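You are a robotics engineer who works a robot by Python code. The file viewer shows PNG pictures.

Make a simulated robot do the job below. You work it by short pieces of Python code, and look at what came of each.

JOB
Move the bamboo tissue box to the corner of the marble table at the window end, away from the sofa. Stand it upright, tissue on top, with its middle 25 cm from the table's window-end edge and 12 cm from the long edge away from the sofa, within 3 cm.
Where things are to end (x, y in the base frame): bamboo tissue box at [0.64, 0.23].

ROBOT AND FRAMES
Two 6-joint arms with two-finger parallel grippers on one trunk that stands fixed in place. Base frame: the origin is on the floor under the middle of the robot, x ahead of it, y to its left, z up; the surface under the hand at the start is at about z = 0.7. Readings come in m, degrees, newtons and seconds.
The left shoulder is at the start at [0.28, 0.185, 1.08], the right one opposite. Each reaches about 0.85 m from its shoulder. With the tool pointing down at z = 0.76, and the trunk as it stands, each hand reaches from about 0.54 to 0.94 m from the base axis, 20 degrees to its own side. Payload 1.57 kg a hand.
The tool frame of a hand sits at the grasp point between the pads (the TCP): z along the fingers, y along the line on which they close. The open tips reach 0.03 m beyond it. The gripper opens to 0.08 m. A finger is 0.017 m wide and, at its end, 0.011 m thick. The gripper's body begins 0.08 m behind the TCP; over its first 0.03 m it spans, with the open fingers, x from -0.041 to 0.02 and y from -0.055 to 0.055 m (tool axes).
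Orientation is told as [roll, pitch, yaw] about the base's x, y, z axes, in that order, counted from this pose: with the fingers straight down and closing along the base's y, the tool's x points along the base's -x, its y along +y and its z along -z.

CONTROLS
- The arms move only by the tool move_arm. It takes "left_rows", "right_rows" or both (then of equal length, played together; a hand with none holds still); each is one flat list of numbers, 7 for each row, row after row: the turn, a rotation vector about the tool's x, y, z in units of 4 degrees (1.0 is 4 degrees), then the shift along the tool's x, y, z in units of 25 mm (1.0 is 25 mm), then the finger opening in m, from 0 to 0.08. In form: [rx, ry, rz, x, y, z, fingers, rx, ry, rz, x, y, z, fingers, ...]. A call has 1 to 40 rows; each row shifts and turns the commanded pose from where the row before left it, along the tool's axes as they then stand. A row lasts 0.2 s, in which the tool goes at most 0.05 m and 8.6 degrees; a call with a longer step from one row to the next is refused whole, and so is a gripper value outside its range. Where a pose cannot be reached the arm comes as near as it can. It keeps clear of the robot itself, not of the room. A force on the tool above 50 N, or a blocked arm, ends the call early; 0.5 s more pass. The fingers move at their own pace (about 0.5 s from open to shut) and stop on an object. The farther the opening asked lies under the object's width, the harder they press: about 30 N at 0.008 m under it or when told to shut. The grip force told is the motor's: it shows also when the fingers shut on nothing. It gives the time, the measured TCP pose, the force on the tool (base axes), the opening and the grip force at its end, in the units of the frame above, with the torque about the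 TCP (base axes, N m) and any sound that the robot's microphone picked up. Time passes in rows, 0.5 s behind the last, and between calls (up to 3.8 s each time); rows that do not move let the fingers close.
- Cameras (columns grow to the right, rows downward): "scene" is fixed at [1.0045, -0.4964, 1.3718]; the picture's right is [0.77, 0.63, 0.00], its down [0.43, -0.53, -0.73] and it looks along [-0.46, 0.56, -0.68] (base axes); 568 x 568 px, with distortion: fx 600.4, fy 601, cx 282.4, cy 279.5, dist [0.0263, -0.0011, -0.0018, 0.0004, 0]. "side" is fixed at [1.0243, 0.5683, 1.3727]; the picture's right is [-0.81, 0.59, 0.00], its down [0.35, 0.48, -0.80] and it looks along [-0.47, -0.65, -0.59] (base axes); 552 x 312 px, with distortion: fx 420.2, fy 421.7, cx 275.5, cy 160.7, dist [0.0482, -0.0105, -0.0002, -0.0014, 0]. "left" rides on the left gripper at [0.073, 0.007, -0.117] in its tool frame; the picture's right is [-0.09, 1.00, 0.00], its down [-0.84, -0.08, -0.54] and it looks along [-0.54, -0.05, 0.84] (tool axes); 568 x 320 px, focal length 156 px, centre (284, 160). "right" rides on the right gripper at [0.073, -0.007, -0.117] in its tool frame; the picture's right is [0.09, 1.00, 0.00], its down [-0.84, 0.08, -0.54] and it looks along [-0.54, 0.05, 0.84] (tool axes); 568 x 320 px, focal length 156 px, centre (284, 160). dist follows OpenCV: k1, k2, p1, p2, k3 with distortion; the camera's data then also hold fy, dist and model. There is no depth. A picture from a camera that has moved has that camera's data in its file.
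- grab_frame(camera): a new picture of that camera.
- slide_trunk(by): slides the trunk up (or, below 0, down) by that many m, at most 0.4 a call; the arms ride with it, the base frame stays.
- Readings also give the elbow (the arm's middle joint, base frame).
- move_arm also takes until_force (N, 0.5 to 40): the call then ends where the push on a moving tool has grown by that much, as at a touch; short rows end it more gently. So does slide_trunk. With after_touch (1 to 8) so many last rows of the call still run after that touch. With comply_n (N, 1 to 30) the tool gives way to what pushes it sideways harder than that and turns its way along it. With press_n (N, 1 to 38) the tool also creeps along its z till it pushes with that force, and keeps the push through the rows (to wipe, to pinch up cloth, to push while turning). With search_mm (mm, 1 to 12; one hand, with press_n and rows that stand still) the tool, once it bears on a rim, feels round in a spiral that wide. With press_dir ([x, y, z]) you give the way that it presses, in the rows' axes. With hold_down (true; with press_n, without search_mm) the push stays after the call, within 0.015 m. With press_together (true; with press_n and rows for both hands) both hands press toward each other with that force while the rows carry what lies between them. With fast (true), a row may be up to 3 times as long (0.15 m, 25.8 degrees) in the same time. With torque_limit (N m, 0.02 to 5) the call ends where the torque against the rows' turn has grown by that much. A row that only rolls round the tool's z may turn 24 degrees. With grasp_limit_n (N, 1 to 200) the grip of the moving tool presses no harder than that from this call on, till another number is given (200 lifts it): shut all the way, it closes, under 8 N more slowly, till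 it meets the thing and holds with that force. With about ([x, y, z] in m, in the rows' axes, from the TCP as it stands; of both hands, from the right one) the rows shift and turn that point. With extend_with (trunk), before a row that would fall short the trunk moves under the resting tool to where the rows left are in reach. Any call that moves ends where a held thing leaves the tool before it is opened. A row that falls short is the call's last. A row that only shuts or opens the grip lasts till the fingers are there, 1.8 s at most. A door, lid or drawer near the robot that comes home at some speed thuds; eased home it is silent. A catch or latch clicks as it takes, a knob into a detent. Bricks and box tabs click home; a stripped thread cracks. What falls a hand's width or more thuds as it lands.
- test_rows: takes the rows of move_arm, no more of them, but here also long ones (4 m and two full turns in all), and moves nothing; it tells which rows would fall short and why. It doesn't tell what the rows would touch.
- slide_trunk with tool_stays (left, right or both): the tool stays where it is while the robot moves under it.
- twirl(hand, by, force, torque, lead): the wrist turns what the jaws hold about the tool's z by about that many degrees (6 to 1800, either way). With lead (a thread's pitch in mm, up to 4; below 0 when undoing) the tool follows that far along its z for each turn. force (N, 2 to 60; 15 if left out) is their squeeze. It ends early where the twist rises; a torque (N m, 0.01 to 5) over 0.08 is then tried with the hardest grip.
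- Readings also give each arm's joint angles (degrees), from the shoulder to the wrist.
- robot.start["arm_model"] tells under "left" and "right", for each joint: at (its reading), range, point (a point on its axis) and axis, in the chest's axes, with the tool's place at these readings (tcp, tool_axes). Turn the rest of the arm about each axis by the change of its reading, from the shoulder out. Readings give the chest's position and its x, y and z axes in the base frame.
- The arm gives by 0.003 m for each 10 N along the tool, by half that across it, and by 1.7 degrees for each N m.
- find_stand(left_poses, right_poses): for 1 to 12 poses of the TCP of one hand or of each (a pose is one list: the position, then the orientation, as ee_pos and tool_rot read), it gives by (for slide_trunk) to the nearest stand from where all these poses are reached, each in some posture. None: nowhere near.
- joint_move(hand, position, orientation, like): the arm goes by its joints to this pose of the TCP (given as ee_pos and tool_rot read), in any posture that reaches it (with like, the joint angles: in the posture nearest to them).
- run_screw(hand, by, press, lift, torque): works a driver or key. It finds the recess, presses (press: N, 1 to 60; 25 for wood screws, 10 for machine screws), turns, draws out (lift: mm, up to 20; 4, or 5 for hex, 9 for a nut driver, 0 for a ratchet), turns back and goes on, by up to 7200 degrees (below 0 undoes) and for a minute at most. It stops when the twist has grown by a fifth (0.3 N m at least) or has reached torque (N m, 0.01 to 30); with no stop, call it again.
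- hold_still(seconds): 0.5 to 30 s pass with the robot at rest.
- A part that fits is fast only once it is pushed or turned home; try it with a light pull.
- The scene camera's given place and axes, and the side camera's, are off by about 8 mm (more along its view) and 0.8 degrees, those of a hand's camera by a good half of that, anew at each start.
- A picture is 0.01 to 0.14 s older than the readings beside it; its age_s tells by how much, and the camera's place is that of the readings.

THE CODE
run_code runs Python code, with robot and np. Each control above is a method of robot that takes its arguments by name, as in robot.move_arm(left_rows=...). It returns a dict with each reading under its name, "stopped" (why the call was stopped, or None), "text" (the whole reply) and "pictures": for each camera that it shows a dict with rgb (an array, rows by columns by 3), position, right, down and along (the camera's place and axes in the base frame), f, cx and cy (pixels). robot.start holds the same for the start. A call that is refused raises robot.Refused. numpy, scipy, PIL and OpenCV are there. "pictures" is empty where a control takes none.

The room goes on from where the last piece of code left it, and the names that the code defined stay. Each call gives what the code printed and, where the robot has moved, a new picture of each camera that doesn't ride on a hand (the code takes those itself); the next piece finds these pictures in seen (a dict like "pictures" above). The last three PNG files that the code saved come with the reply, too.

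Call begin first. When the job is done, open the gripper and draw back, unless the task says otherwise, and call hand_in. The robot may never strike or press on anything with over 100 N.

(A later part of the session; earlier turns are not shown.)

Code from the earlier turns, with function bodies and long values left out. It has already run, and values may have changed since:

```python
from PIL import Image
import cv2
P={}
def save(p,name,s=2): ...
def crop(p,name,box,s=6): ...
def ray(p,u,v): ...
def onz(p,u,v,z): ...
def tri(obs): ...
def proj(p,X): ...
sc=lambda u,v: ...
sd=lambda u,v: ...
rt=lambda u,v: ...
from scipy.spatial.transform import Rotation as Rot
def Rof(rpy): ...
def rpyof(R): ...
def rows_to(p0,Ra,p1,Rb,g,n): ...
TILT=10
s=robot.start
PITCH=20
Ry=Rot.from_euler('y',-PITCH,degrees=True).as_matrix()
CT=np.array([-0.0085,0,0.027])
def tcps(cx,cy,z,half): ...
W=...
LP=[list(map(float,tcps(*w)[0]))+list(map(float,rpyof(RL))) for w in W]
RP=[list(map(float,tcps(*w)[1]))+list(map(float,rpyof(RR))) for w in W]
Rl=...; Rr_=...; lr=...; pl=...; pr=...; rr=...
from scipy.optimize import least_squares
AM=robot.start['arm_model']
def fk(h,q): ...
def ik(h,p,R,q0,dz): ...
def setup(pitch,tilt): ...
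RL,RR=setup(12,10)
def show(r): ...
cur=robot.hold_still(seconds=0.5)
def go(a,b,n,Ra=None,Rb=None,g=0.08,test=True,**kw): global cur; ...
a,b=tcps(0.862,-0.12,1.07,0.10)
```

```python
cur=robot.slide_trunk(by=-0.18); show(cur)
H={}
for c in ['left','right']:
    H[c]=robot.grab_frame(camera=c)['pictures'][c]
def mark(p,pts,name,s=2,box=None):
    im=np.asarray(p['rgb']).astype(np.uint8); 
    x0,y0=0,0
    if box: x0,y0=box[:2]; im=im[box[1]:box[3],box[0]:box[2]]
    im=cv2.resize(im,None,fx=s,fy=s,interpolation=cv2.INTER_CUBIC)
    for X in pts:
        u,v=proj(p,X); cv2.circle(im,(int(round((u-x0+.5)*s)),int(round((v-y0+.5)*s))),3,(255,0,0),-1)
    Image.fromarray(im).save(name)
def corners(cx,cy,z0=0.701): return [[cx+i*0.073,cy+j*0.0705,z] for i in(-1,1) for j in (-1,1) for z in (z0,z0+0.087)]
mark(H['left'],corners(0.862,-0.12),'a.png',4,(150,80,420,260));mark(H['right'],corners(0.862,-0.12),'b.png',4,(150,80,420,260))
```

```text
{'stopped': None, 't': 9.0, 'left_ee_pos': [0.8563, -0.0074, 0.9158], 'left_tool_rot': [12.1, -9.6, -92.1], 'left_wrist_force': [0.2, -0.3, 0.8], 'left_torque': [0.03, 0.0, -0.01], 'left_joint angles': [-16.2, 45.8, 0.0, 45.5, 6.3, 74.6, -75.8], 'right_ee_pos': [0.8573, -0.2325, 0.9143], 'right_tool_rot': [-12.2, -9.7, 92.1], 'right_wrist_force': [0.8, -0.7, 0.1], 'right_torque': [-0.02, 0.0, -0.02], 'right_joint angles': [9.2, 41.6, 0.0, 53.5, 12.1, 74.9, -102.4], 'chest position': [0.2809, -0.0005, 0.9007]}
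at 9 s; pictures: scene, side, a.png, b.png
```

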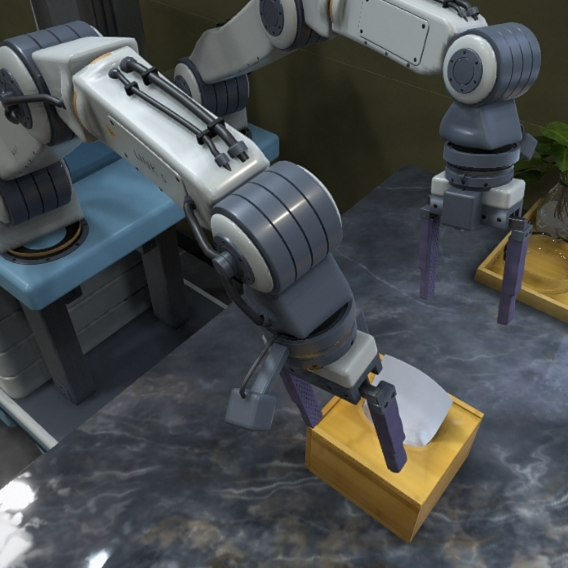

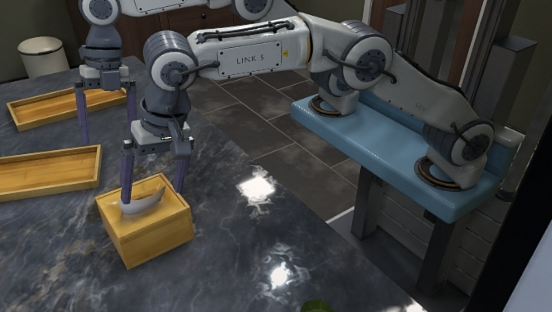

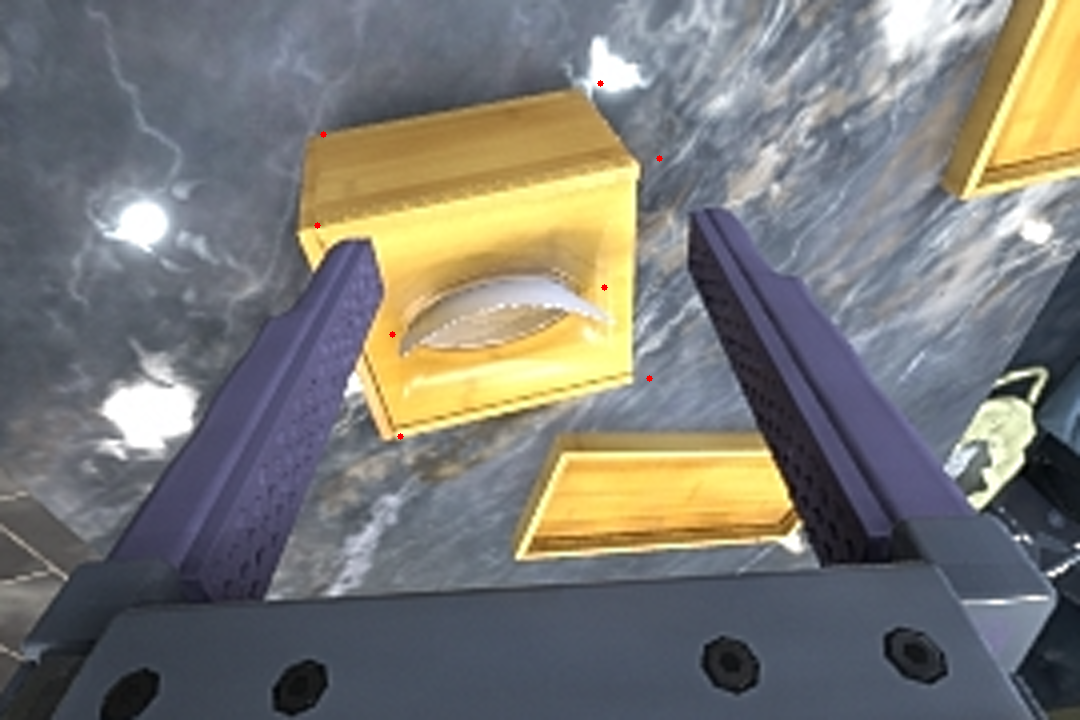

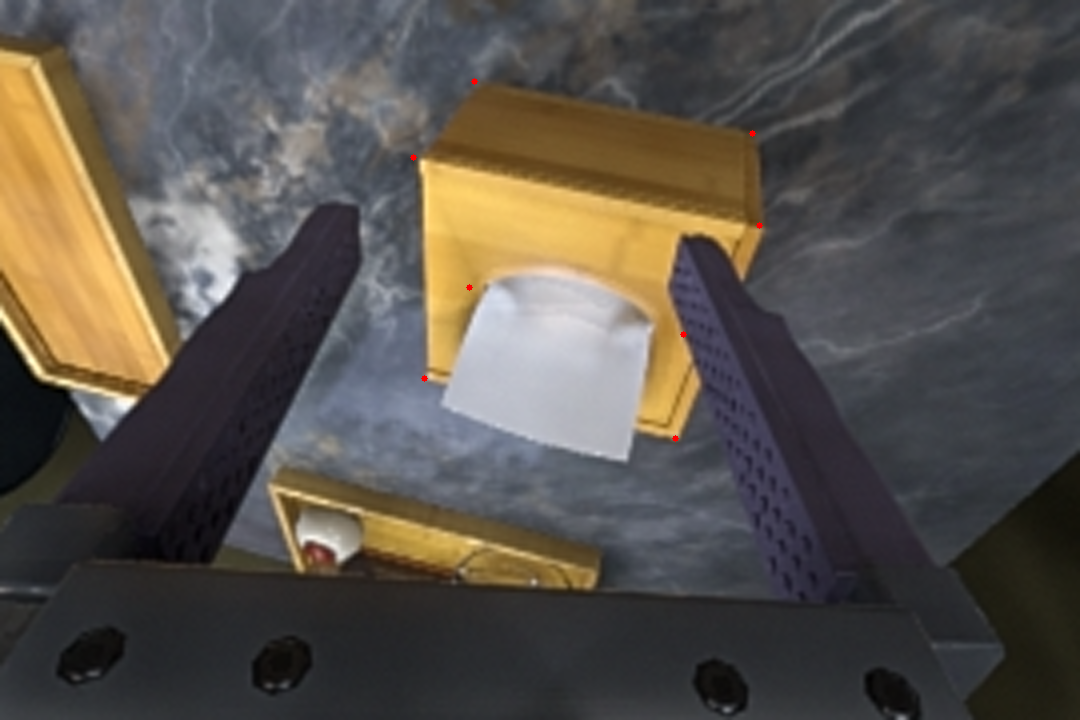

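```python
a,b=tcps(0.858,-0.121,0.82,0.092); go(a,b,6)
a,b=tcps(0.858,-0.121,0.752,0.09); go(a,b,10,until_force=5)
for c in ['left','right']:
    H[c]=robot.grab_frame(camera=c)['pictures'][c]
mark(H['left'],corners(0.858,-0.121),'a.png',2);mark(H['right'],corners(0.858,-0.121),'b.png',2)
```

```text
every row is in reach
t: 10.7
left_ee_pos: [0.8525, -0.0149, 0.8434]
left_tool_rot: [12.2, -9.9, -92.1]
left_wrist_force: [0.4, 0.3, 0.1]
left_torque: [-0.01, 0.03, 0.01]
left_grip_width: 0.08
left_grip_force: 0.0
left_joint angles: [-17.0, 45.7, 0.0, 59.8, 7.1, 60.2, -76.8]
left_elbow: [0.5271, 0.1063, 1.1054]
right_ee_pos: [0.8528, -0.227, 0.8431]
right_tool_rot: [-12.2, -9.7, 92.1]
right_wrist_force: [-0.2, 0.3, 0.2]
right_torque: [-0.03, 0.01, -0.01]
right_grip_width: 0.08
right_grip_force: 0.0
right_joint angles: [8.6, 41.7, 0.0, 67.4, 13.3, 61.2, -105.2]
right_elbow: [0.5211, -0.2234, 1.1227]
left joints allow a turn about the tool's z of: [90.0, -250.0]
right joints allow a turn about the tool's z of: [270.0, -60.0]
trunk travel left (down, up): [-0.495, 0.495]
chest position: [0.2809, -0.0005, 0.9007]
chest axes: [[1.0, 0.0, -0.0001], [0.0, 1.0, 0.0], [0.0001, 0.0, 1.0]]
every row is in reach
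t: 14.0
left_ee_pos: [0.8529, -0.0189, 0.7768]
left_tool_rot: [12.3, -9.9, -92.1]
left_wrist_force: [-0.1, 0.6, -0.2]
left_torque: [0.01, 0.01, 0.02]
left_grip_width: 0.08
left_grip_force: 0.1
left_joint angles: [-17.4, 49.5, 0.0, 65.9, 7.9, 50.2, -78.0]
left_elbow: [0.5382, 0.1028, 1.0861]
right_ee_pos: [0.8517, -0.2232, 0.7786]
right_tool_rot: [-12.1, -9.7, 92.1]
right_wrist_force: [0.3, -0.5, 0.9]
right_torque: [0.0, 0.02, -0.01]
right_grip_width: 0.08
right_grip_force: 0.1
right_joint angles: [8.3, 45.6, 0.0, 73.4, 14.8, 51.5, -107.6]
right_elbow: [0.5345, -0.2254, 1.1033]
left joints allow a turn about the tool's z of: [90.0, -250.0]
right joints allow a turn about the tool's z of: [280.0, -60.0]
trunk travel left (down, up): [-0.495, 0.495]
chest position: [0.2809, -0.0005, 0.9007]
chest axes: [[1.0, 0.0, -0.0001], [0.0, 1.0, 0.0], [0.0001, 0.0, 1.0]]
at 14 s; pictures: scene, side, a.png, b.png
```

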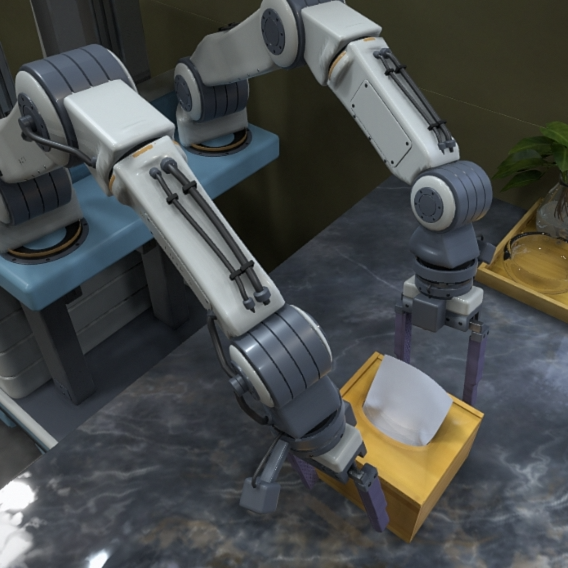

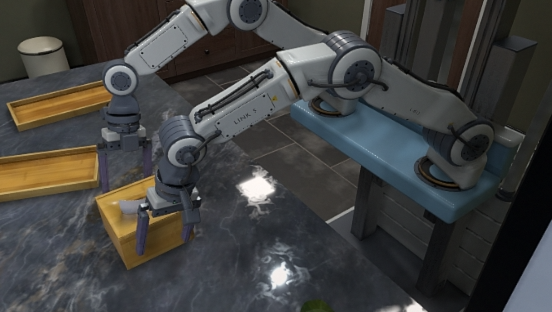

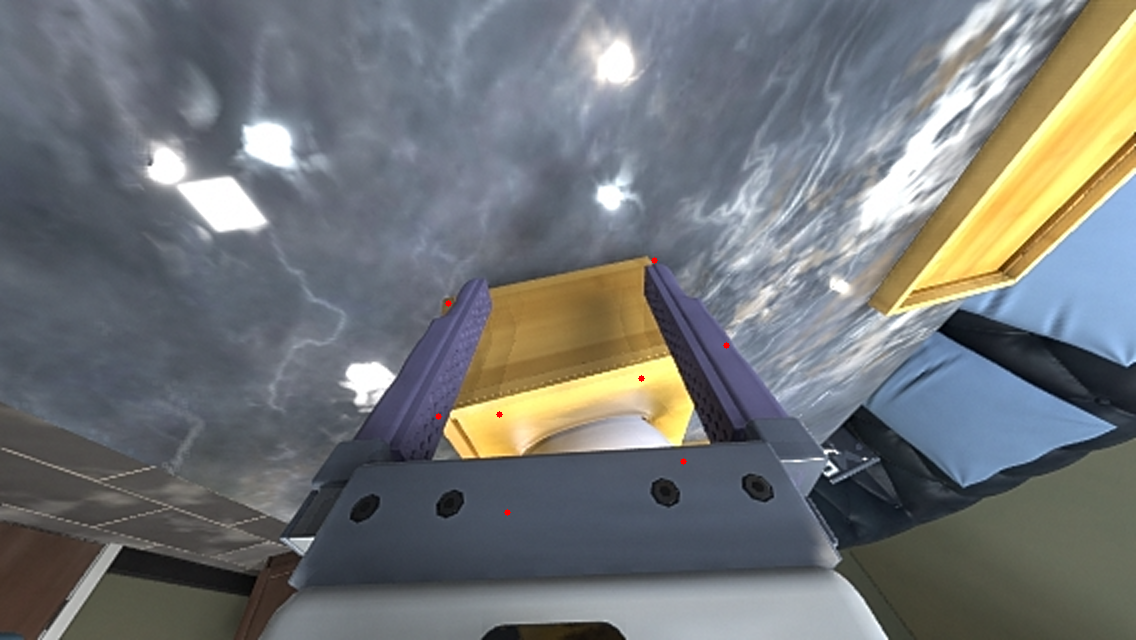

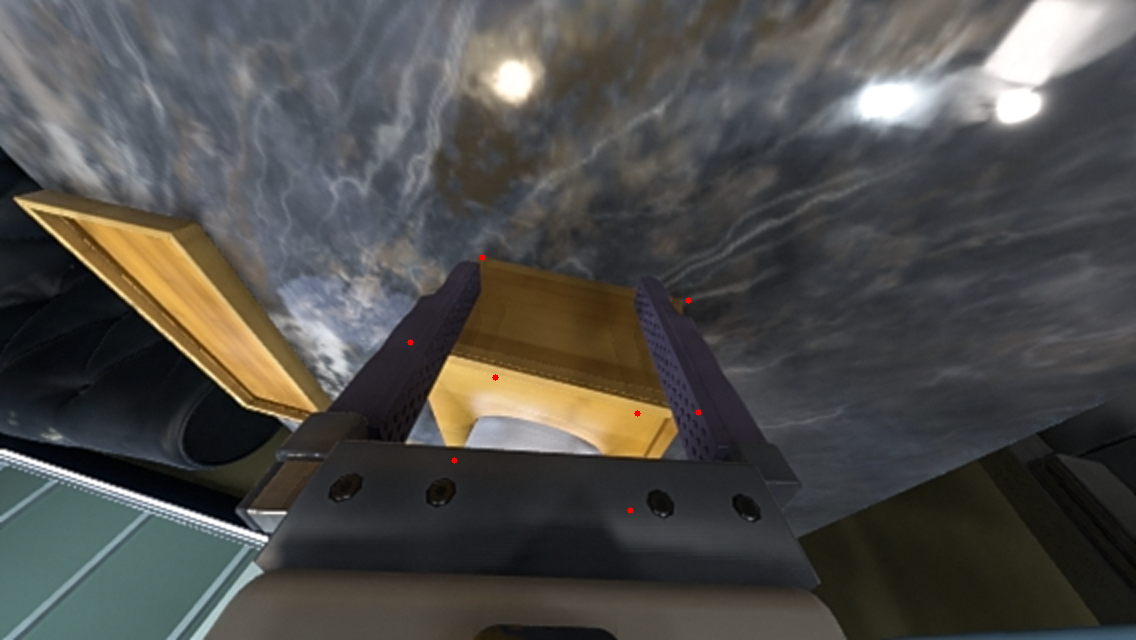

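```python
a,b=tcps(0.858,-0.121,0.752,0.067); go(a,b,12,until_force=3)
def contacts(r):
    return np.array(r['left_ee_pos'])+Rof(r['left_tool_rot'])@CT, np.array(r['right_ee_pos'])+Rof(r['right_tool_rot'])@CT
print(contacts(cur))
```

```text
every row is in reach
t: 17.0
left_ee_pos: [0.8521, -0.0366, 0.7776]
left_tool_rot: [12.2, -9.8, -92.1]
left_wrist_force: [0.3, 1.1, -0.5]
left_torque: [0.06, 0.0, 0.03]
left_grip_width: 0.08
left_grip_force: 0.1
left_joint angles: [-19.1, 50.8, 0.0, 63.5, 7.1, 51.2, -75.7]
left_elbow: [0.5412, 0.0926, 1.0794]
right_ee_pos: [0.8545, -0.2041, 0.7761]
right_tool_rot: [-12.5, -10.0, 92.3]
right_wrist_force: [-0.5, -0.6, 0.9]
right_torque: [-0.04, -0.02, 0.0]
right_grip_width: 0.08
right_grip_force: 0.0
right_joint angles: [6.3, 45.6, 0.0, 73.9, 14.9, 50.3, -106.0]
right_elbow: [0.5399, -0.2129, 1.105]
left joints allow a turn about the tool's z of: [90.0, -240.0]
right joints allow a turn about the tool's z of: [270.0, -60.0]
trunk travel left (down, up): [-0.496, 0.494]
chest position: [0.2809, -0.0005, 0.9007]
chest axes: [[1.0, 0.0, -0.0001], [0.0, 1.0, 0.0], [0.0001, 0.0, 1.0]]
stopped in row 12 (left hand): the force on the tool changed by as much as was asked; the commanded pose now lies on the row's line, as far along as the tool got
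(array([ 0.8573, -0.0497,  0.753 ]), array([ 0.8598, -0.1909,  0.7516]))
at 17 s; pictures: scene, side
```

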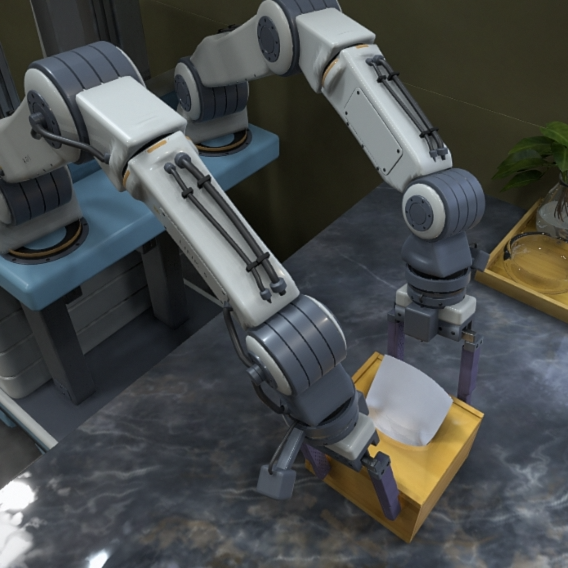

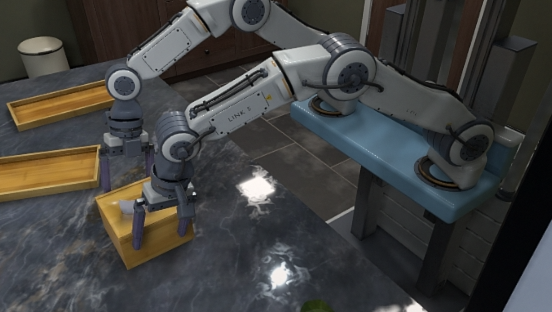

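```python
def carry(steps,N=16,**kw):
    """steps: list of base-frame shifts, one for each row"""
    global cur
    Rl,Rr_=Rof(cur['left_tool_rot']),Rof(cur['right_tool_rot'])
    lr=[];rr=[]
    for d in steps:
        lr+=[0,0,0]+list(map(float,Rl.T@np.array(d,float)/0.025))+[0.08]
        rr+=[0,0,0]+list(map(float,Rr_.T@np.array(d,float)/0.025))+[0.08]
    t=robot.test_rows(left_rows=lr,right_rows=rr)['text']; print(t)
    if 'short' in t: return
    mid=(np.array(cur['left_ee_pos'])+np.array(cur['right_ee_pos']))/2
    ab=list(map(float,Rr_.T@(mid-np.array(cur['right_ee_pos']))))
    cur=robot.move_arm(left_rows=lr,right_rows=rr,press_n=N,press_together=True,about=ab,**kw); print(cur['text']); print(contacts(cur))
Z=[0,0,0]
carry([Z]*8+[[0,0,0.003]]*5+[Z]*4)
for c in ['left','right']:
    H[c]=robot.grab_frame(camera=c)['pictures'][c]
save(H['left'],'a.png');save(H['right'],'b.png')
```

```text
every row is in reach
t: 20.6
left_ee_pos: [0.8535, -0.0376, 0.7913]
left_tool_rot: [12.3, -8.6, -91.9]
left_wrist_force: [0.2, 14.5, -0.7]
left_mean force: [-0.03, 16.2, -0.42]
left_torque: [0.4, -0.01, 0.09]
left_grip_width: 0.08
left_grip_force: 0.1
left_joint angles: [-19.6, 50.2, 0.0, 61.6, 5.3, 54.1, -73.9]
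left_elbow: [0.538, 0.0929, 1.0815]
right_ee_pos: [0.8541, -0.2033, 0.791]
right_tool_rot: [-12.6, -8.9, 91.9]
right_wrist_force: [-0.6, -15.0, -0.6]
right_mean force: [0.13, -16.03, -0.26]
right_torque: [-0.44, -0.04, -0.05]
right_grip_width: 0.08
right_grip_force: 0.0
right_joint angles: [5.8, 44.0, 0.0, 73.6, 13.1, 51.7, -104.0]
right_elbow: [0.5322, -0.213, 1.112]
left joints allow a turn about the tool's z of: [90.0, -240.0]
right joints allow a turn about the tool's z of: [270.0, -60.0]
trunk travel left (down, up): [-0.496, 0.494]
chest position: [0.2809, -0.0006, 0.9006]
chest axes: [[1.0, 0.0, -0.0001], [0.0, 1.0, 0.0001], [0.0001, -0.0001, 1.0]]
(array([ 0.8588, -0.0501,  0.7665]), array([ 0.8596, -0.1906,  0.7663]))
at 21 s; pictures: scene, side, a.png, b.png
```

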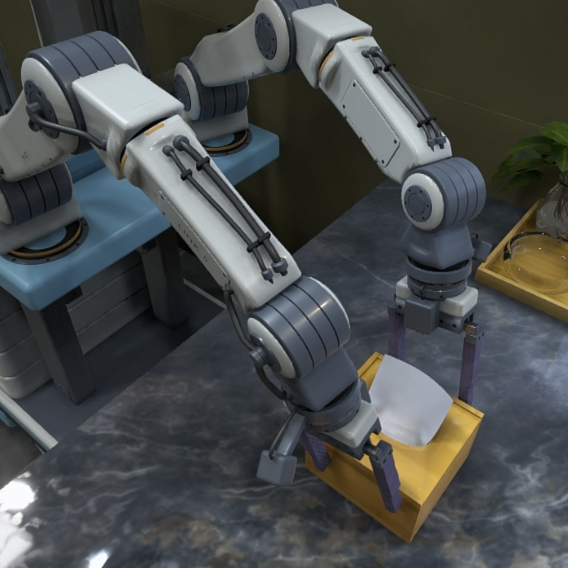

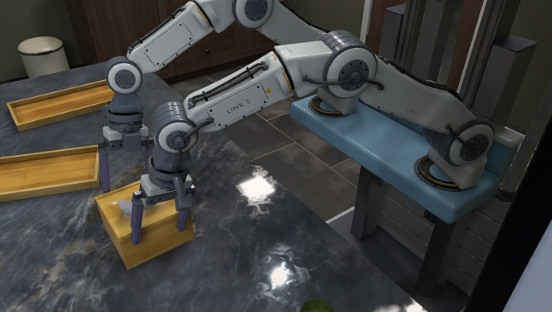

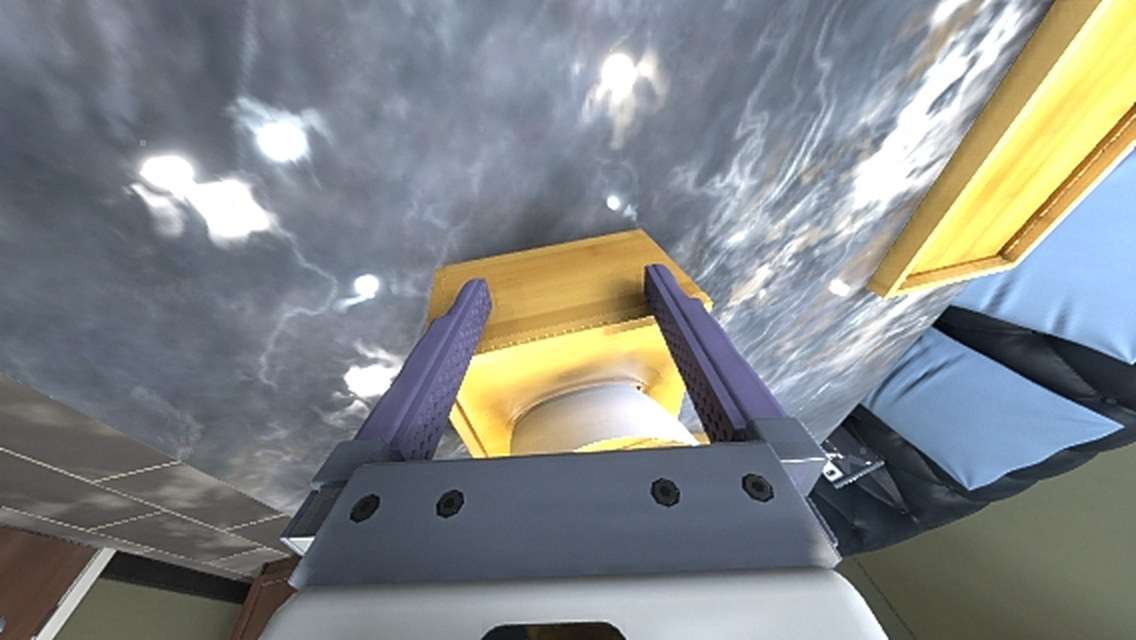

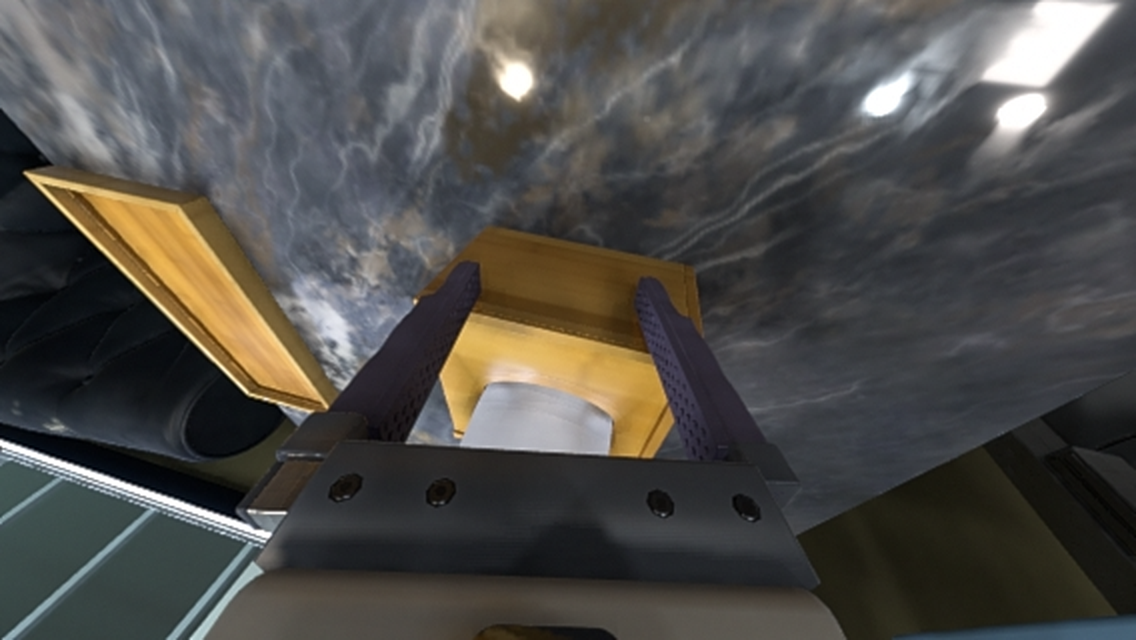

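```python
S=robot.grab_frame(camera='scene')['pictures']['scene']; D=robot.grab_frame(camera='side')['pictures']['side']
a=np.hstack([np.asarray(P['scene']['rgb'])[340:550,295:495],np.asarray(S['rgb'])[340:550,295:495]])
Image.fromarray(cv2.resize(a.astype(np.uint8),None,fx=4,fy=4,interpolation=cv2.INTER_CUBIC)).save('a.png')
a=np.hstack([np.asarray(P['side']['rgb'])[160:280,80:210],np.asarray(D['rgb'])[160:280,80:210]])
Image.fromarray(cv2.resize(a.astype(np.uint8),None,fx=6,fy=6,interpolation=cv2.INTER_CUBIC)).save('b.png')
cur=robot.hold_still(seconds=1); print(cur['text'])
```

```text
t: 21.6
left_ee_pos: [0.8539, -0.0376, 0.7914]
left_tool_rot: [12.1, -8.6, -91.8]
left_wrist_force: [-0.8, 16.3, 0.1]
left_mean force: [-0.31, 16.1, -0.08]
left_torque: [0.45, 0.01, 0.04]
left_grip_width: 0.08
left_grip_force: 0.0
left_joint angles: [-19.6, 50.3, 0.0, 61.3, 5.2, 54.3, -73.8]
left_elbow: [0.5409, 0.0927, 1.0815]
right_ee_pos: [0.8541, -0.2032, 0.7911]
right_tool_rot: [-12.6, -8.8, 91.9]
right_wrist_force: [-0.3, -16.7, -0.7]
right_mean force: [-0.03, -16.23, -0.6]
right_torque: [-0.46, 0.01, -0.03]
right_grip_width: 0.08
right_grip_force: 0.0
right_joint angles: [5.8, 44.0, 0.0, 73.6, 13.1, 51.7, -104.0]
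right_elbow: [0.5322, -0.213, 1.112]
trunk travel left (down, up): [-0.496, 0.494]
chest position: [0.2809, -0.0005, 0.9007]
chest axes: [[1.0, 0.0, -0.0001], [0.0, 1.0, 0.0], [0.0001, 0.0, 1.0]]
at 22 s; pictures: scene, side, a.png, b.png
```

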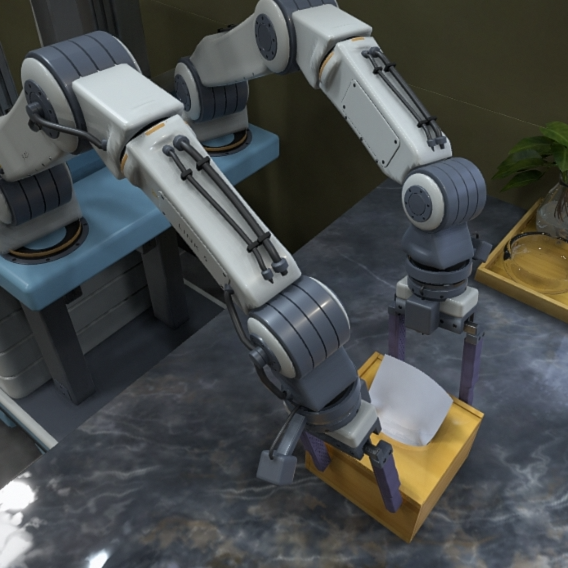

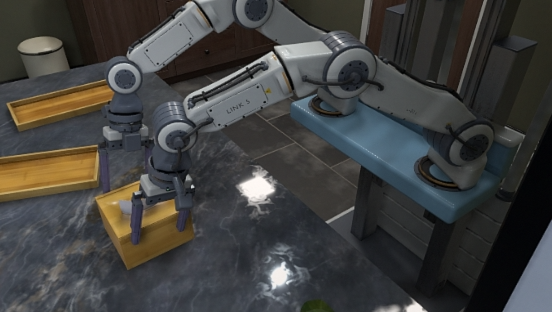

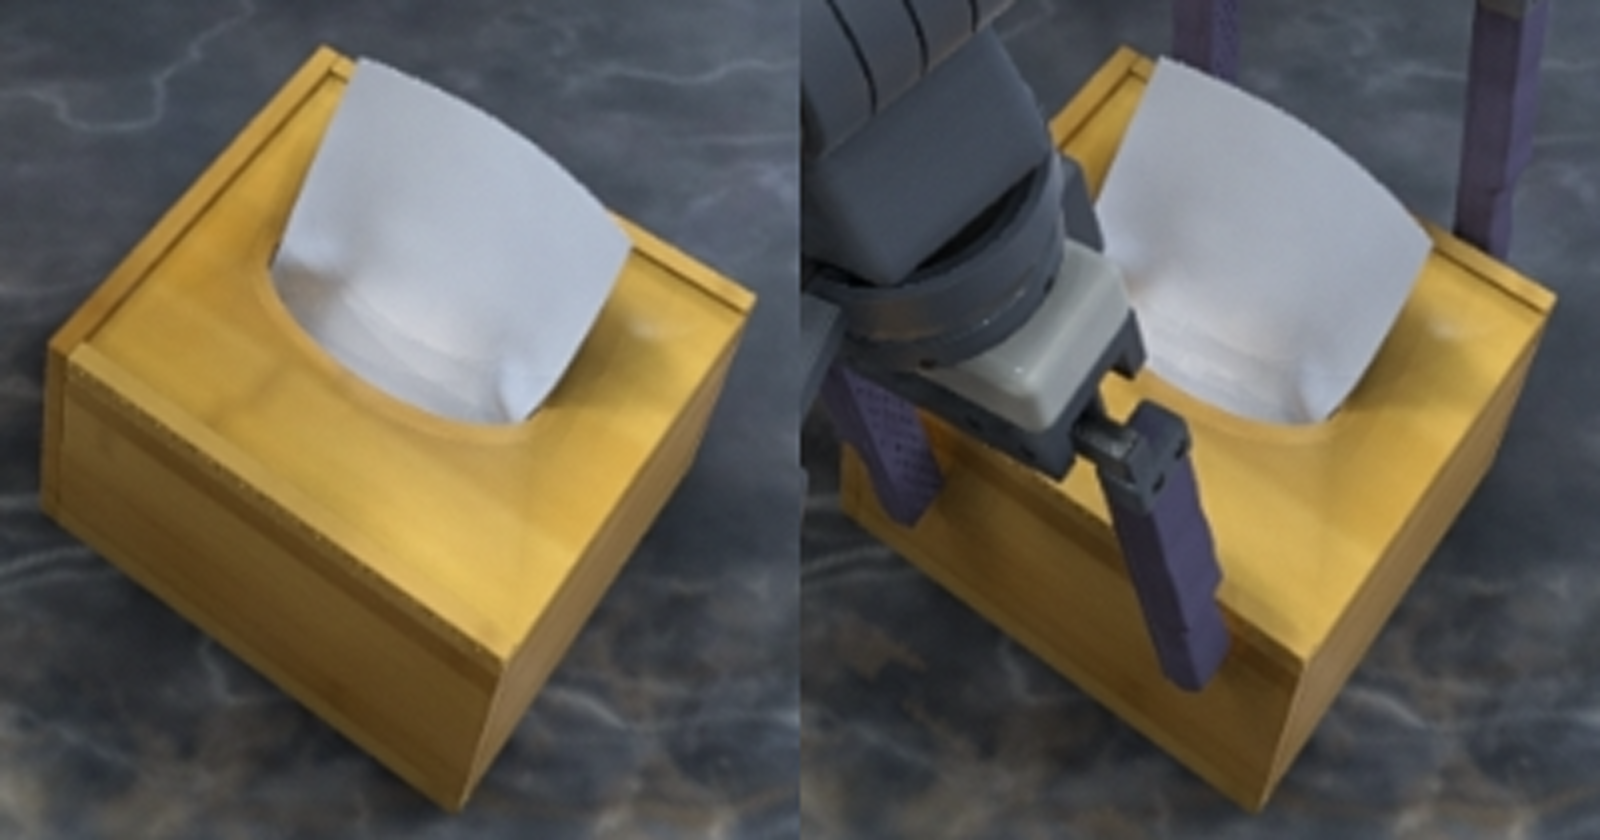

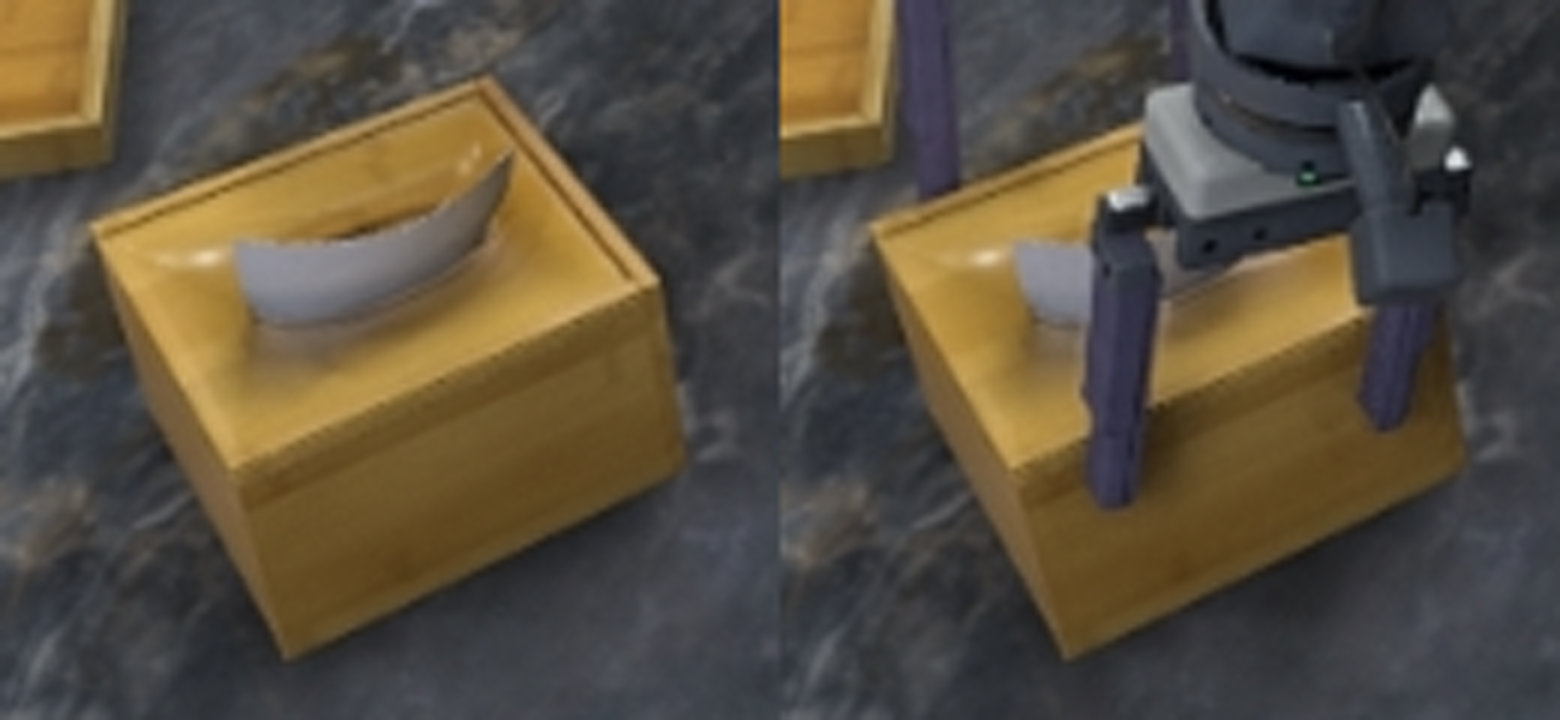

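```python
def plain(steps,dl=None,**kw):
    global cur
    Rl,Rr_=Rof(cur['left_tool_rot']),Rof(cur['right_tool_rot'])
    lr=[];rr=[]
    for d in steps:
        d=np.array(d,float); sq=np.array([0,d[3],0]) if len(d)>3 else np.zeros(3)
        lr+=[0,0,0]+list(map(float,Rl.T@(d[:3]-sq)/0.025))+[0.08]
        rr+=[0,0,0]+list(map(float,Rr_.T@(d[:3]+sq)/0.025))+[0.08]
    cur=robot.move_arm(left_rows=lr,right_rows=rr,**kw); brief()
def brief():
    print(cur['t'],cur['stopped'],np.round(contacts(cur),4).tolist(),cur['left_wrist_force'],cur['right_wrist_force'],cur.get('left_mean force'),cur.get('right_mean force'))
for i in range(4): plain([[0,0,-0.002]])
for i in range(4): plain([[0,0,0.002]])
```

```text
22.4 None [[0.8595, -0.0506, 0.7665], [0.8583, -0.1906, 0.7659]] [-0.2, 14.4, 0.5] [1.0, -15.3, 0.5] None None
23.2 None [[0.8591, -0.0498, 0.7628], [0.8588, -0.1907, 0.7623]] [0.5, 15.7, 1.7] [0.3, -16.0, 0.4] None None
24.0 None [[0.858, -0.0505, 0.7602], [0.8602, -0.1911, 0.7613]] [1.3, 15.2, -0.2] [-1.2, -15.1, 0.3] None None
24.7 None [[0.8574, -0.0499, 0.7592], [0.859, -0.1902, 0.759]] [0.4, 15.2, 0.2] [0.3, -15.4, 0.3] None None
25.5 None [[0.8591, -0.0506, 0.7609], [0.859, -0.1902, 0.7594]] [-0.1, 15.4, 0.2] [-0.1, -15.0, -0.4] None None
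26.3 None [[0.8583, -0.0495, 0.7626], [0.8586, -0.1894, 0.7618]] [-1.1, 15.1, -0.3] [-0.2, -14.7, 0.1] None None
27.0 None [[0.8586, -0.0499, 0.7666], [0.8597, -0.1921, 0.7647]] [-0.1, 15.4, -0.8] [0.4, -15.5, -0.2] None None
27.8 None [[0.8594, -0.0511, 0.7663], [0.8595, -0.1903, 0.7672]] [0.2, 15.2, 0.7] [0.3, -14.7, -0.1] None None
at 28 s; pictures: scene, side
```

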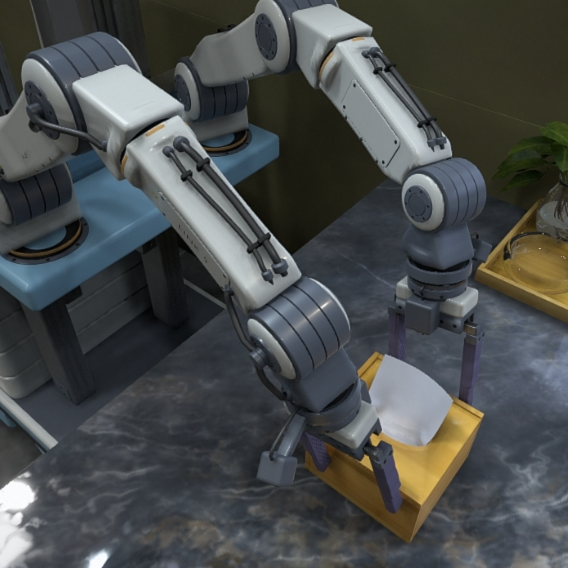

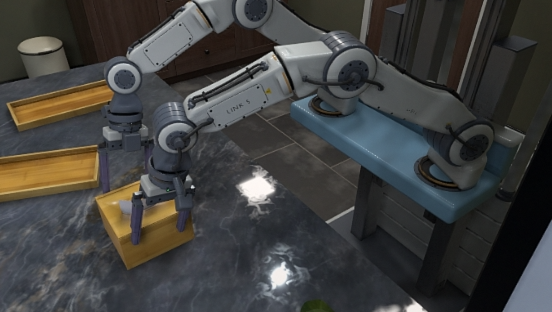

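```python
plain([[0,0,-0.004]]*6,until_force=2.5); print(cur['text'])
```

```text
29.5 None [[0.8589, -0.0491, 0.7433], [0.857, -0.1912, 0.7429]] [0.0, 16.6, 0.9] [-0.5, -16.7, 0.8] None None
t: 29.5
left_ee_pos: [0.8536, -0.0366, 0.7681]
left_tool_rot: [12.3, -8.6, -91.9]
left_wrist_force: [0.0, 16.6, 0.9]
left_torque: [0.48, 0.0, 0.05]
left_grip_width: 0.08
left_grip_force: 0.0
left_joint angles: [-19.6, 51.8, 0.0, 63.1, 5.5, 51.0, -74.3]
left_elbow: [0.5446, 0.0937, 1.076]
right_ee_pos: [0.8515, -0.2039, 0.7676]
right_tool_rot: [-12.7, -8.9, 92.0]
right_wrist_force: [-0.5, -16.7, 0.8]
right_torque: [-0.44, -0.04, -0.09]
right_grip_width: 0.08
right_grip_force: 0.1
right_joint angles: [5.8, 45.7, 0.0, 75.2, 13.8, 48.4, -105.1]
right_elbow: [0.5414, -0.2116, 1.1042]
left joints allow a turn about the tool's z of: [90.0, -240.0]
right joints allow a turn about the tool's z of: [270.0, -60.0]
trunk travel left (down, up): [-0.496, 0.494]
chest position: [0.2809, -0.0005, 0.9007]
chest axes: [[1.0, 0.0, -0.0001], [0.0, 1.0, 0.0], [0.0001, 0.0, 1.0]]
at 30 s; pictures: scene, side
```

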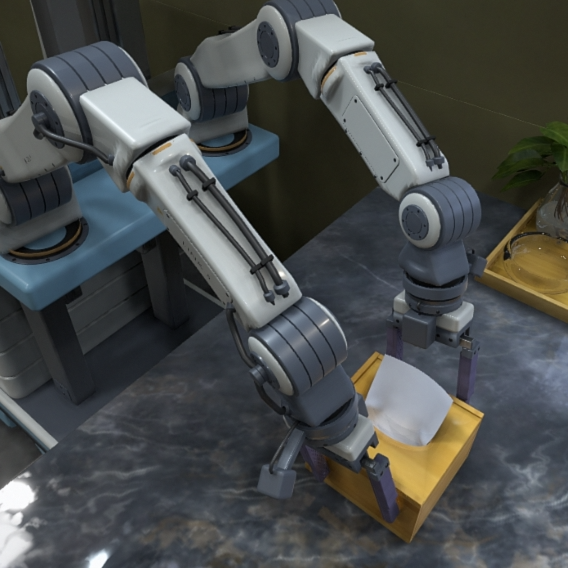

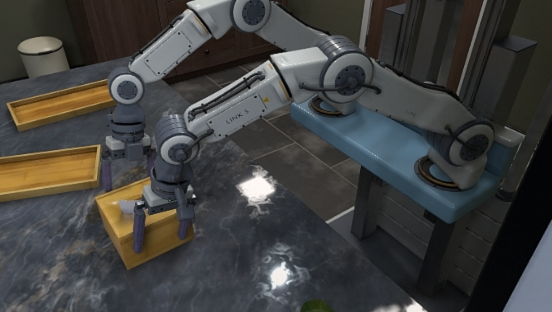

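```python
plain([[0,0.003,0]]*10,until_force=12)
cur=robot.hold_still(seconds=1);brief()
plain([[-0.002,0,0]]*10,until_force=12)
cur=robot.hold_still(seconds=1);brief()
S=robot.grab_frame(camera='scene')['pictures']['scene']; D=robot.grab_frame(camera='side')['pictures']['side']
print(onz(P['scene'],483.7,413.9,0.788),onz(P['scene'],409.7,542.5,0.701))
crop(S,'a.png',(295,300,535,560),4)
```

```text
31.9 None [[0.8593, -0.0202, 0.7434], [0.8589, -0.1622, 0.7443]] [0.1, 17.2, -0.9] [0.0, -18.2, 0.2] None None
32.9 None [[0.8592, -0.0205, 0.743], [0.8602, -0.1609, 0.7442]] [-0.5, 15.6, -1.0] [0.1, -17.2, 0.0] [0.0, 16.5, 0.14] [-0.01, -18.56, 0.2]
35.4 None [[0.8378, -0.0197, 0.7419], [0.8384, -0.1605, 0.7427]] [0.7, 18.4, 0.7] [0.0, -16.8, 0.4] None None
36.4 None [[0.8375, -0.0198, 0.7419], [0.8382, -0.1604, 0.7427]] [0.1, 19.3, -0.5] [0.7, -17.3, -0.5] [0.68, 18.8, -0.14] [0.71, -17.58, 0.23]
[ 0.9313 -0.0433  0.788 ] [ 0.9314 -0.184   0.701 ]
at 36 s; pictures: scene, side, a.png
```

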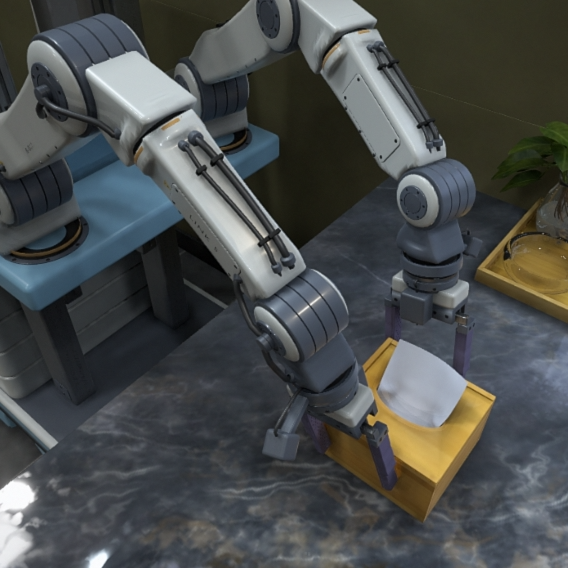

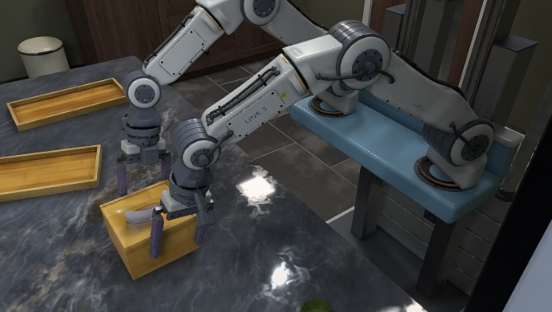

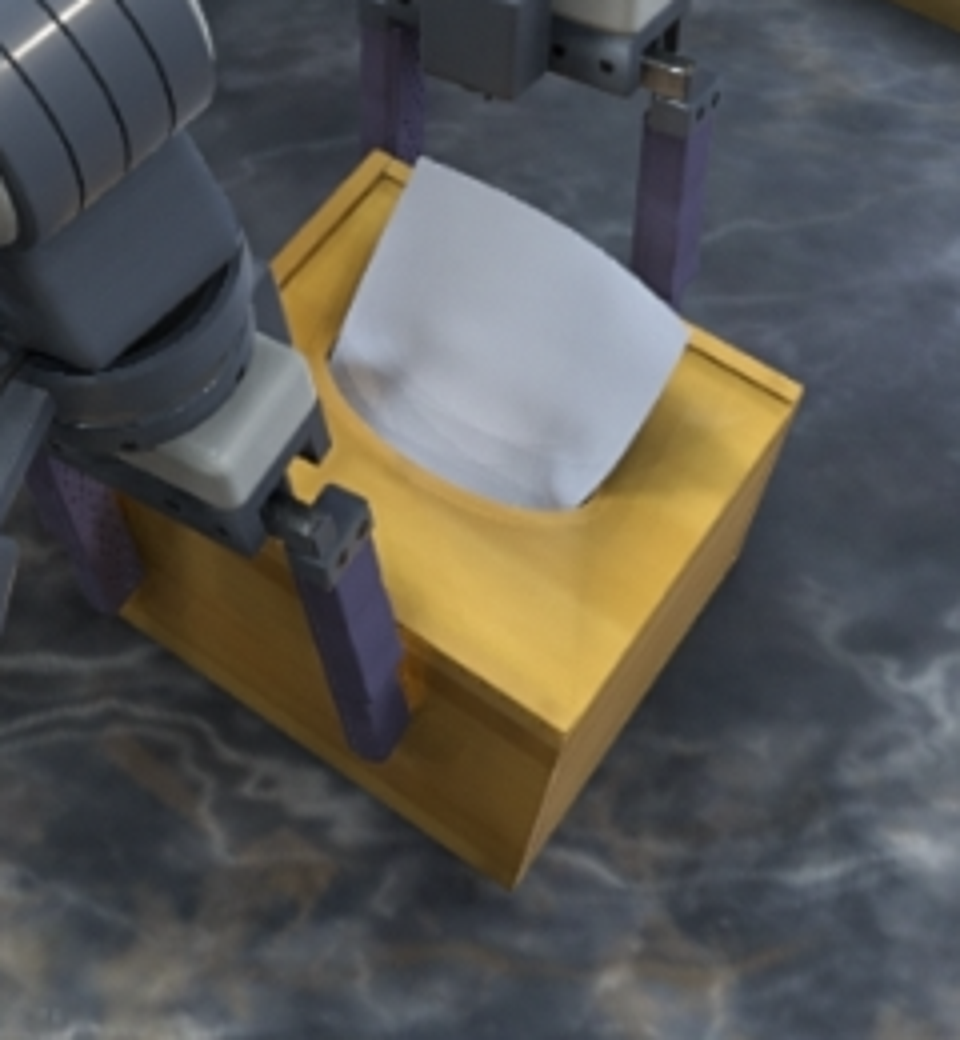

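```python
f=lambda u,v:(295+u/4-.5,300+v/4-.5)
print(onz(S,*f(804,388),0.788),onz(S,*f(513,890),0.701),onz(S,*f(378,148),0.788),onz(S,*f(566,735),0.788))
print('start',onz(*sc(946,372),0.788),onz(*sc(576,1015),0.701),onz(*sc(405,56),0.788),onz(*sc(632,828),0.788))
def cage(cx,cy,z,half,th):
    Q=Rot.from_euler('z',th,degrees=True).as_matrix(); c=np.array([cx,cy,z])
    A,B=Q@RL,Q@RR
    return c+Q@[0,half,0]-A@CT,A,c-Q@[0,half,0]-B@CT,B
ql=np.array(cur['left_joint angles']);qr=np.array(cur['right_joint angles'])
for w in [(0.859,-0.09,0.745,0.07,0),(0.859,-0.09,0.745,0.07,17),(0.859,-0.09,0.745,0.07,34.4),(0.75,0.07,0.745,0.07,34.4),(0.64,0.23,0.745,0.07,34.4),(0.64,0.23,0.745,0.07,17),(0.64,0.23,0.745,0.07,0)]:
    a,A,b,B=cage(*w); ql,e1=ik('left',a,A,ql,-0.18); qr,e2=ik('right',b,B,qr,-0.18)
    print(w,ql.round(0),round(e1,3),qr.round(0),round(e2,3))
```

```text
[ 0.9312 -0.0122  0.788 ] [ 0.931  -0.1544  0.701 ] [ 0.7852 -0.0112  0.788 ] [ 0.9307 -0.1537  0.788 ]
start [ 0.9313 -0.0433  0.788 ] [ 0.9314 -0.184   0.701 ] [ 0.7847 -0.0423  0.788 ] [ 0.9304 -0.1845  0.788 ]
(0.859, -0.09, 0.745, 0.07, 0) [-16.  50.   0.  67.   8.  49. -80.] 0.0 [   3.   46.    0.   75.   14.   49. -102.] 0.0
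(0.859, -0.09, 0.745, 0.07, 17) [-19.  45.   0.  76.   2.  43. -56.] 0.0 [   4.   54.    0.   59.   16.   60. -119.] 0.0
(0.859, -0.09, 0.745, 0.07, 34.4) [-23.  43.   0.  81.  -7.  42. -29.] 0.0 [   3.   66.    0.   34.   16.   77. -132.] 0.0
(0.75, 0.07, 0.745, 0.07, 34.4) [ -7.  22.   0. 120.  -1.  23. -49.] 0.0 [ -14.   43.    0.   80.   18.   50. -122.] 0.0
(0.64, 0.23, 0.745, 0.07, 34.4) [  25.   10.    0.  138.   25.   19. -104.] 0.0 [-36.  38.   0.  90.  15.  41. -99.] 0.0
(0.64, 0.23, 0.745, 0.07, 17) [  28.   15.    0.  131.   28.   27. -126.] 0.0 [-39.  33.   0.  99.   9.  33. -76.] 0.0
(0.64, 0.23, 0.745, 0.07, 0) [  28.   20.    0.  122.   26.   34. -141.] 0.0 [-43.  30.   0. 105.  -2.  30. -46.] 0.0
at 36 s; pictures: none, as the robot has not moved
```

```python
plain([[0,0,0,-0.003]]*2)
a,A,b,B=cage(0.859,-0.090,0.742,0.074,0); go(a,b,5,A,B,until_force=6); brief()
plain([[0,0,0,0.001]]*5); 
cur=robot.hold_still(seconds=0.6); brief()
```

```text
37.1 None [[0.8376, -0.0185, 0.7425], [0.8379, -0.1607, 0.7428]] [-0.7, 5.0, 0.4] [0.9, -5.8, -0.8] None None
every row is in reach
t: 38.7
left_ee_pos: [0.8536, -0.0063, 0.766]
left_tool_rot: [12.1, -10.2, -92.1]
left_wrist_force: [0.4, 0.7, 0.0]
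left_torque: [0.0, 0.0, 0.03]
left_grip_width: 0.08
left_grip_force: 0.1
left_joint angles: [-16.0, 49.9, 0.0, 67.5, 9.0, 48.6, -80.2]
left_elbow: [0.5445, 0.1101, 1.0848]
right_ee_pos: [0.8538, -0.1732, 0.7669]
right_tool_rot: [-12.3, -10.0, 92.1]
right_wrist_force: [-0.3, -1.6, 0.3]
right_torque: [0.0, -0.01, 0.04]
right_grip_width: 0.08
right_grip_force: 0.0
right_joint angles: [3.1, 45.8, 0.0, 75.5, 14.6, 48.3, -103.0]
right_elbow: [0.5408, -0.2004, 1.1072]
left joints allow a turn about the tool's z of: [90.0, -250.0]
right joints allow a turn about the tool's z of: [270.0, -70.0]
trunk travel left (down, up): [-0.496, 0.494]
chest position: [0.2809, -0.0006, 0.9006]
chest axes: [[1.0, -0.0001, -0.0001], [0.0001, 1.0, 0.0], [0.0001, 0.0, 1.0]]
38.7 None [[0.8588, -0.0195, 0.7415], [0.8591, -0.16, 0.7424]] [0.4, 0.7, 0.0] [-0.3, -1.6, 0.3] None None
39.8 None [[0.8584, -0.0194, 0.7418], [0.8586, -0.1613, 0.7426]] [-0.3, 9.5, 0.1] [-0.6, -9.3, -0.8] None None
40.4 None [[0.859, -0.0202, 0.742], [0.8586, -0.1612, 0.7427]] [0.7, 9.4, -0.2] [-0.2, -10.3, -0.4] [0.0, 9.33, -0.36] [-0.1, -10.31, -0.03]
at 40 s; pictures: scene, side
```

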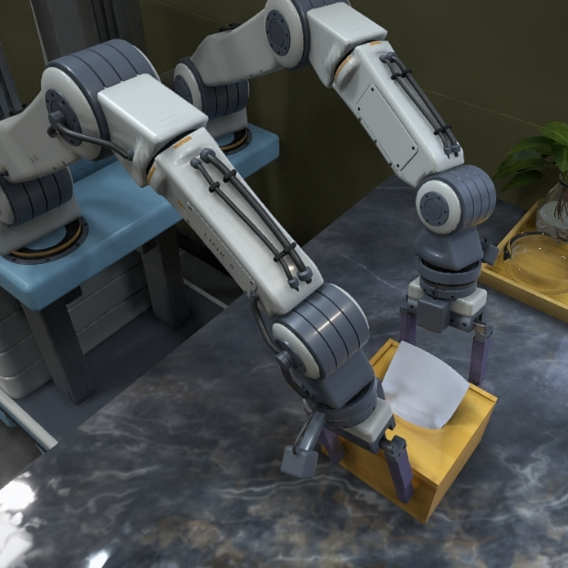

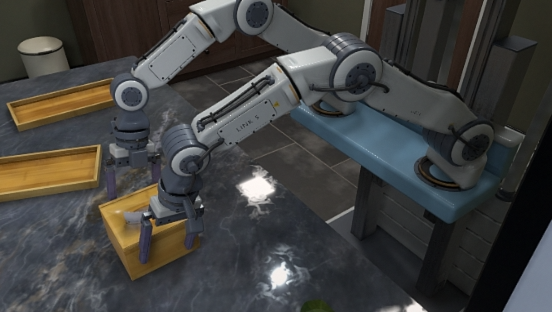

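```python
state=np.array([0.859,-0.0905,0.742,0.067,0.])
def cage_move(to,n,uf=12):
    global cur,state
    to=np.array(to,float); lr=[];rr=[]; prev=cage(*state)
    for i in range(1,n+1):
        c=cage(*(state+(to-state)*i/n))
        lr+=rows_to(prev[0],prev[1],c[0],c[1],0.08,1); rr+=rows_to(prev[2],prev[3],c[2],c[3],0.08,1); prev=c
    t=robot.test_rows(left_rows=lr,right_rows=rr)['text']; print(t)
    if 'short' in t: return
    cur=robot.move_arm(left_rows=lr,right_rows=rr,until_force=uf); brief(); print(cur['left_tool_rot'],cur['right_tool_rot'],cur['chest position'])
    if cur['stopped'] is None: state=to
    else: print(cur['text'])
def look():
    global S,D
    S=robot.grab_frame(camera='scene')['pictures']['scene']; D=robot.grab_frame(camera='side')['pictures']['side']
    for c in ['left','right']: H[c]=robot.grab_frame(camera=c)['pictures'][c]
def boxpts(cx,cy,th):
    Q=Rot.from_euler('z',th,degrees=True).as_matrix()
    return [np.array([cx,cy,0])+Q@np.array(p) for p in corners(0,0)]
cage_move([0.859,-0.0905,0.742,0.067,34.3],24)
look(); pts=boxpts(state[0],state[1],state[4])
mark(H['left'],pts,'a.png',3,(130,70,440,250));mark(H['right'],pts,'b.png',3,(130,70,440,250))
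```

```text
every row is in reach
45.7 None [[0.8178, -0.0325, 0.7414], [0.899, -0.1481, 0.7425]] [-3.6, 6.4, -0.2] [4.2, -5.8, 0.8] None None
[11.5, -9.2, -57.8] [-12.4, -9.5, 126.1] [0.2809, -0.0005, 0.9007]
at 46 s; pictures: scene, side, a.png, b.png
```

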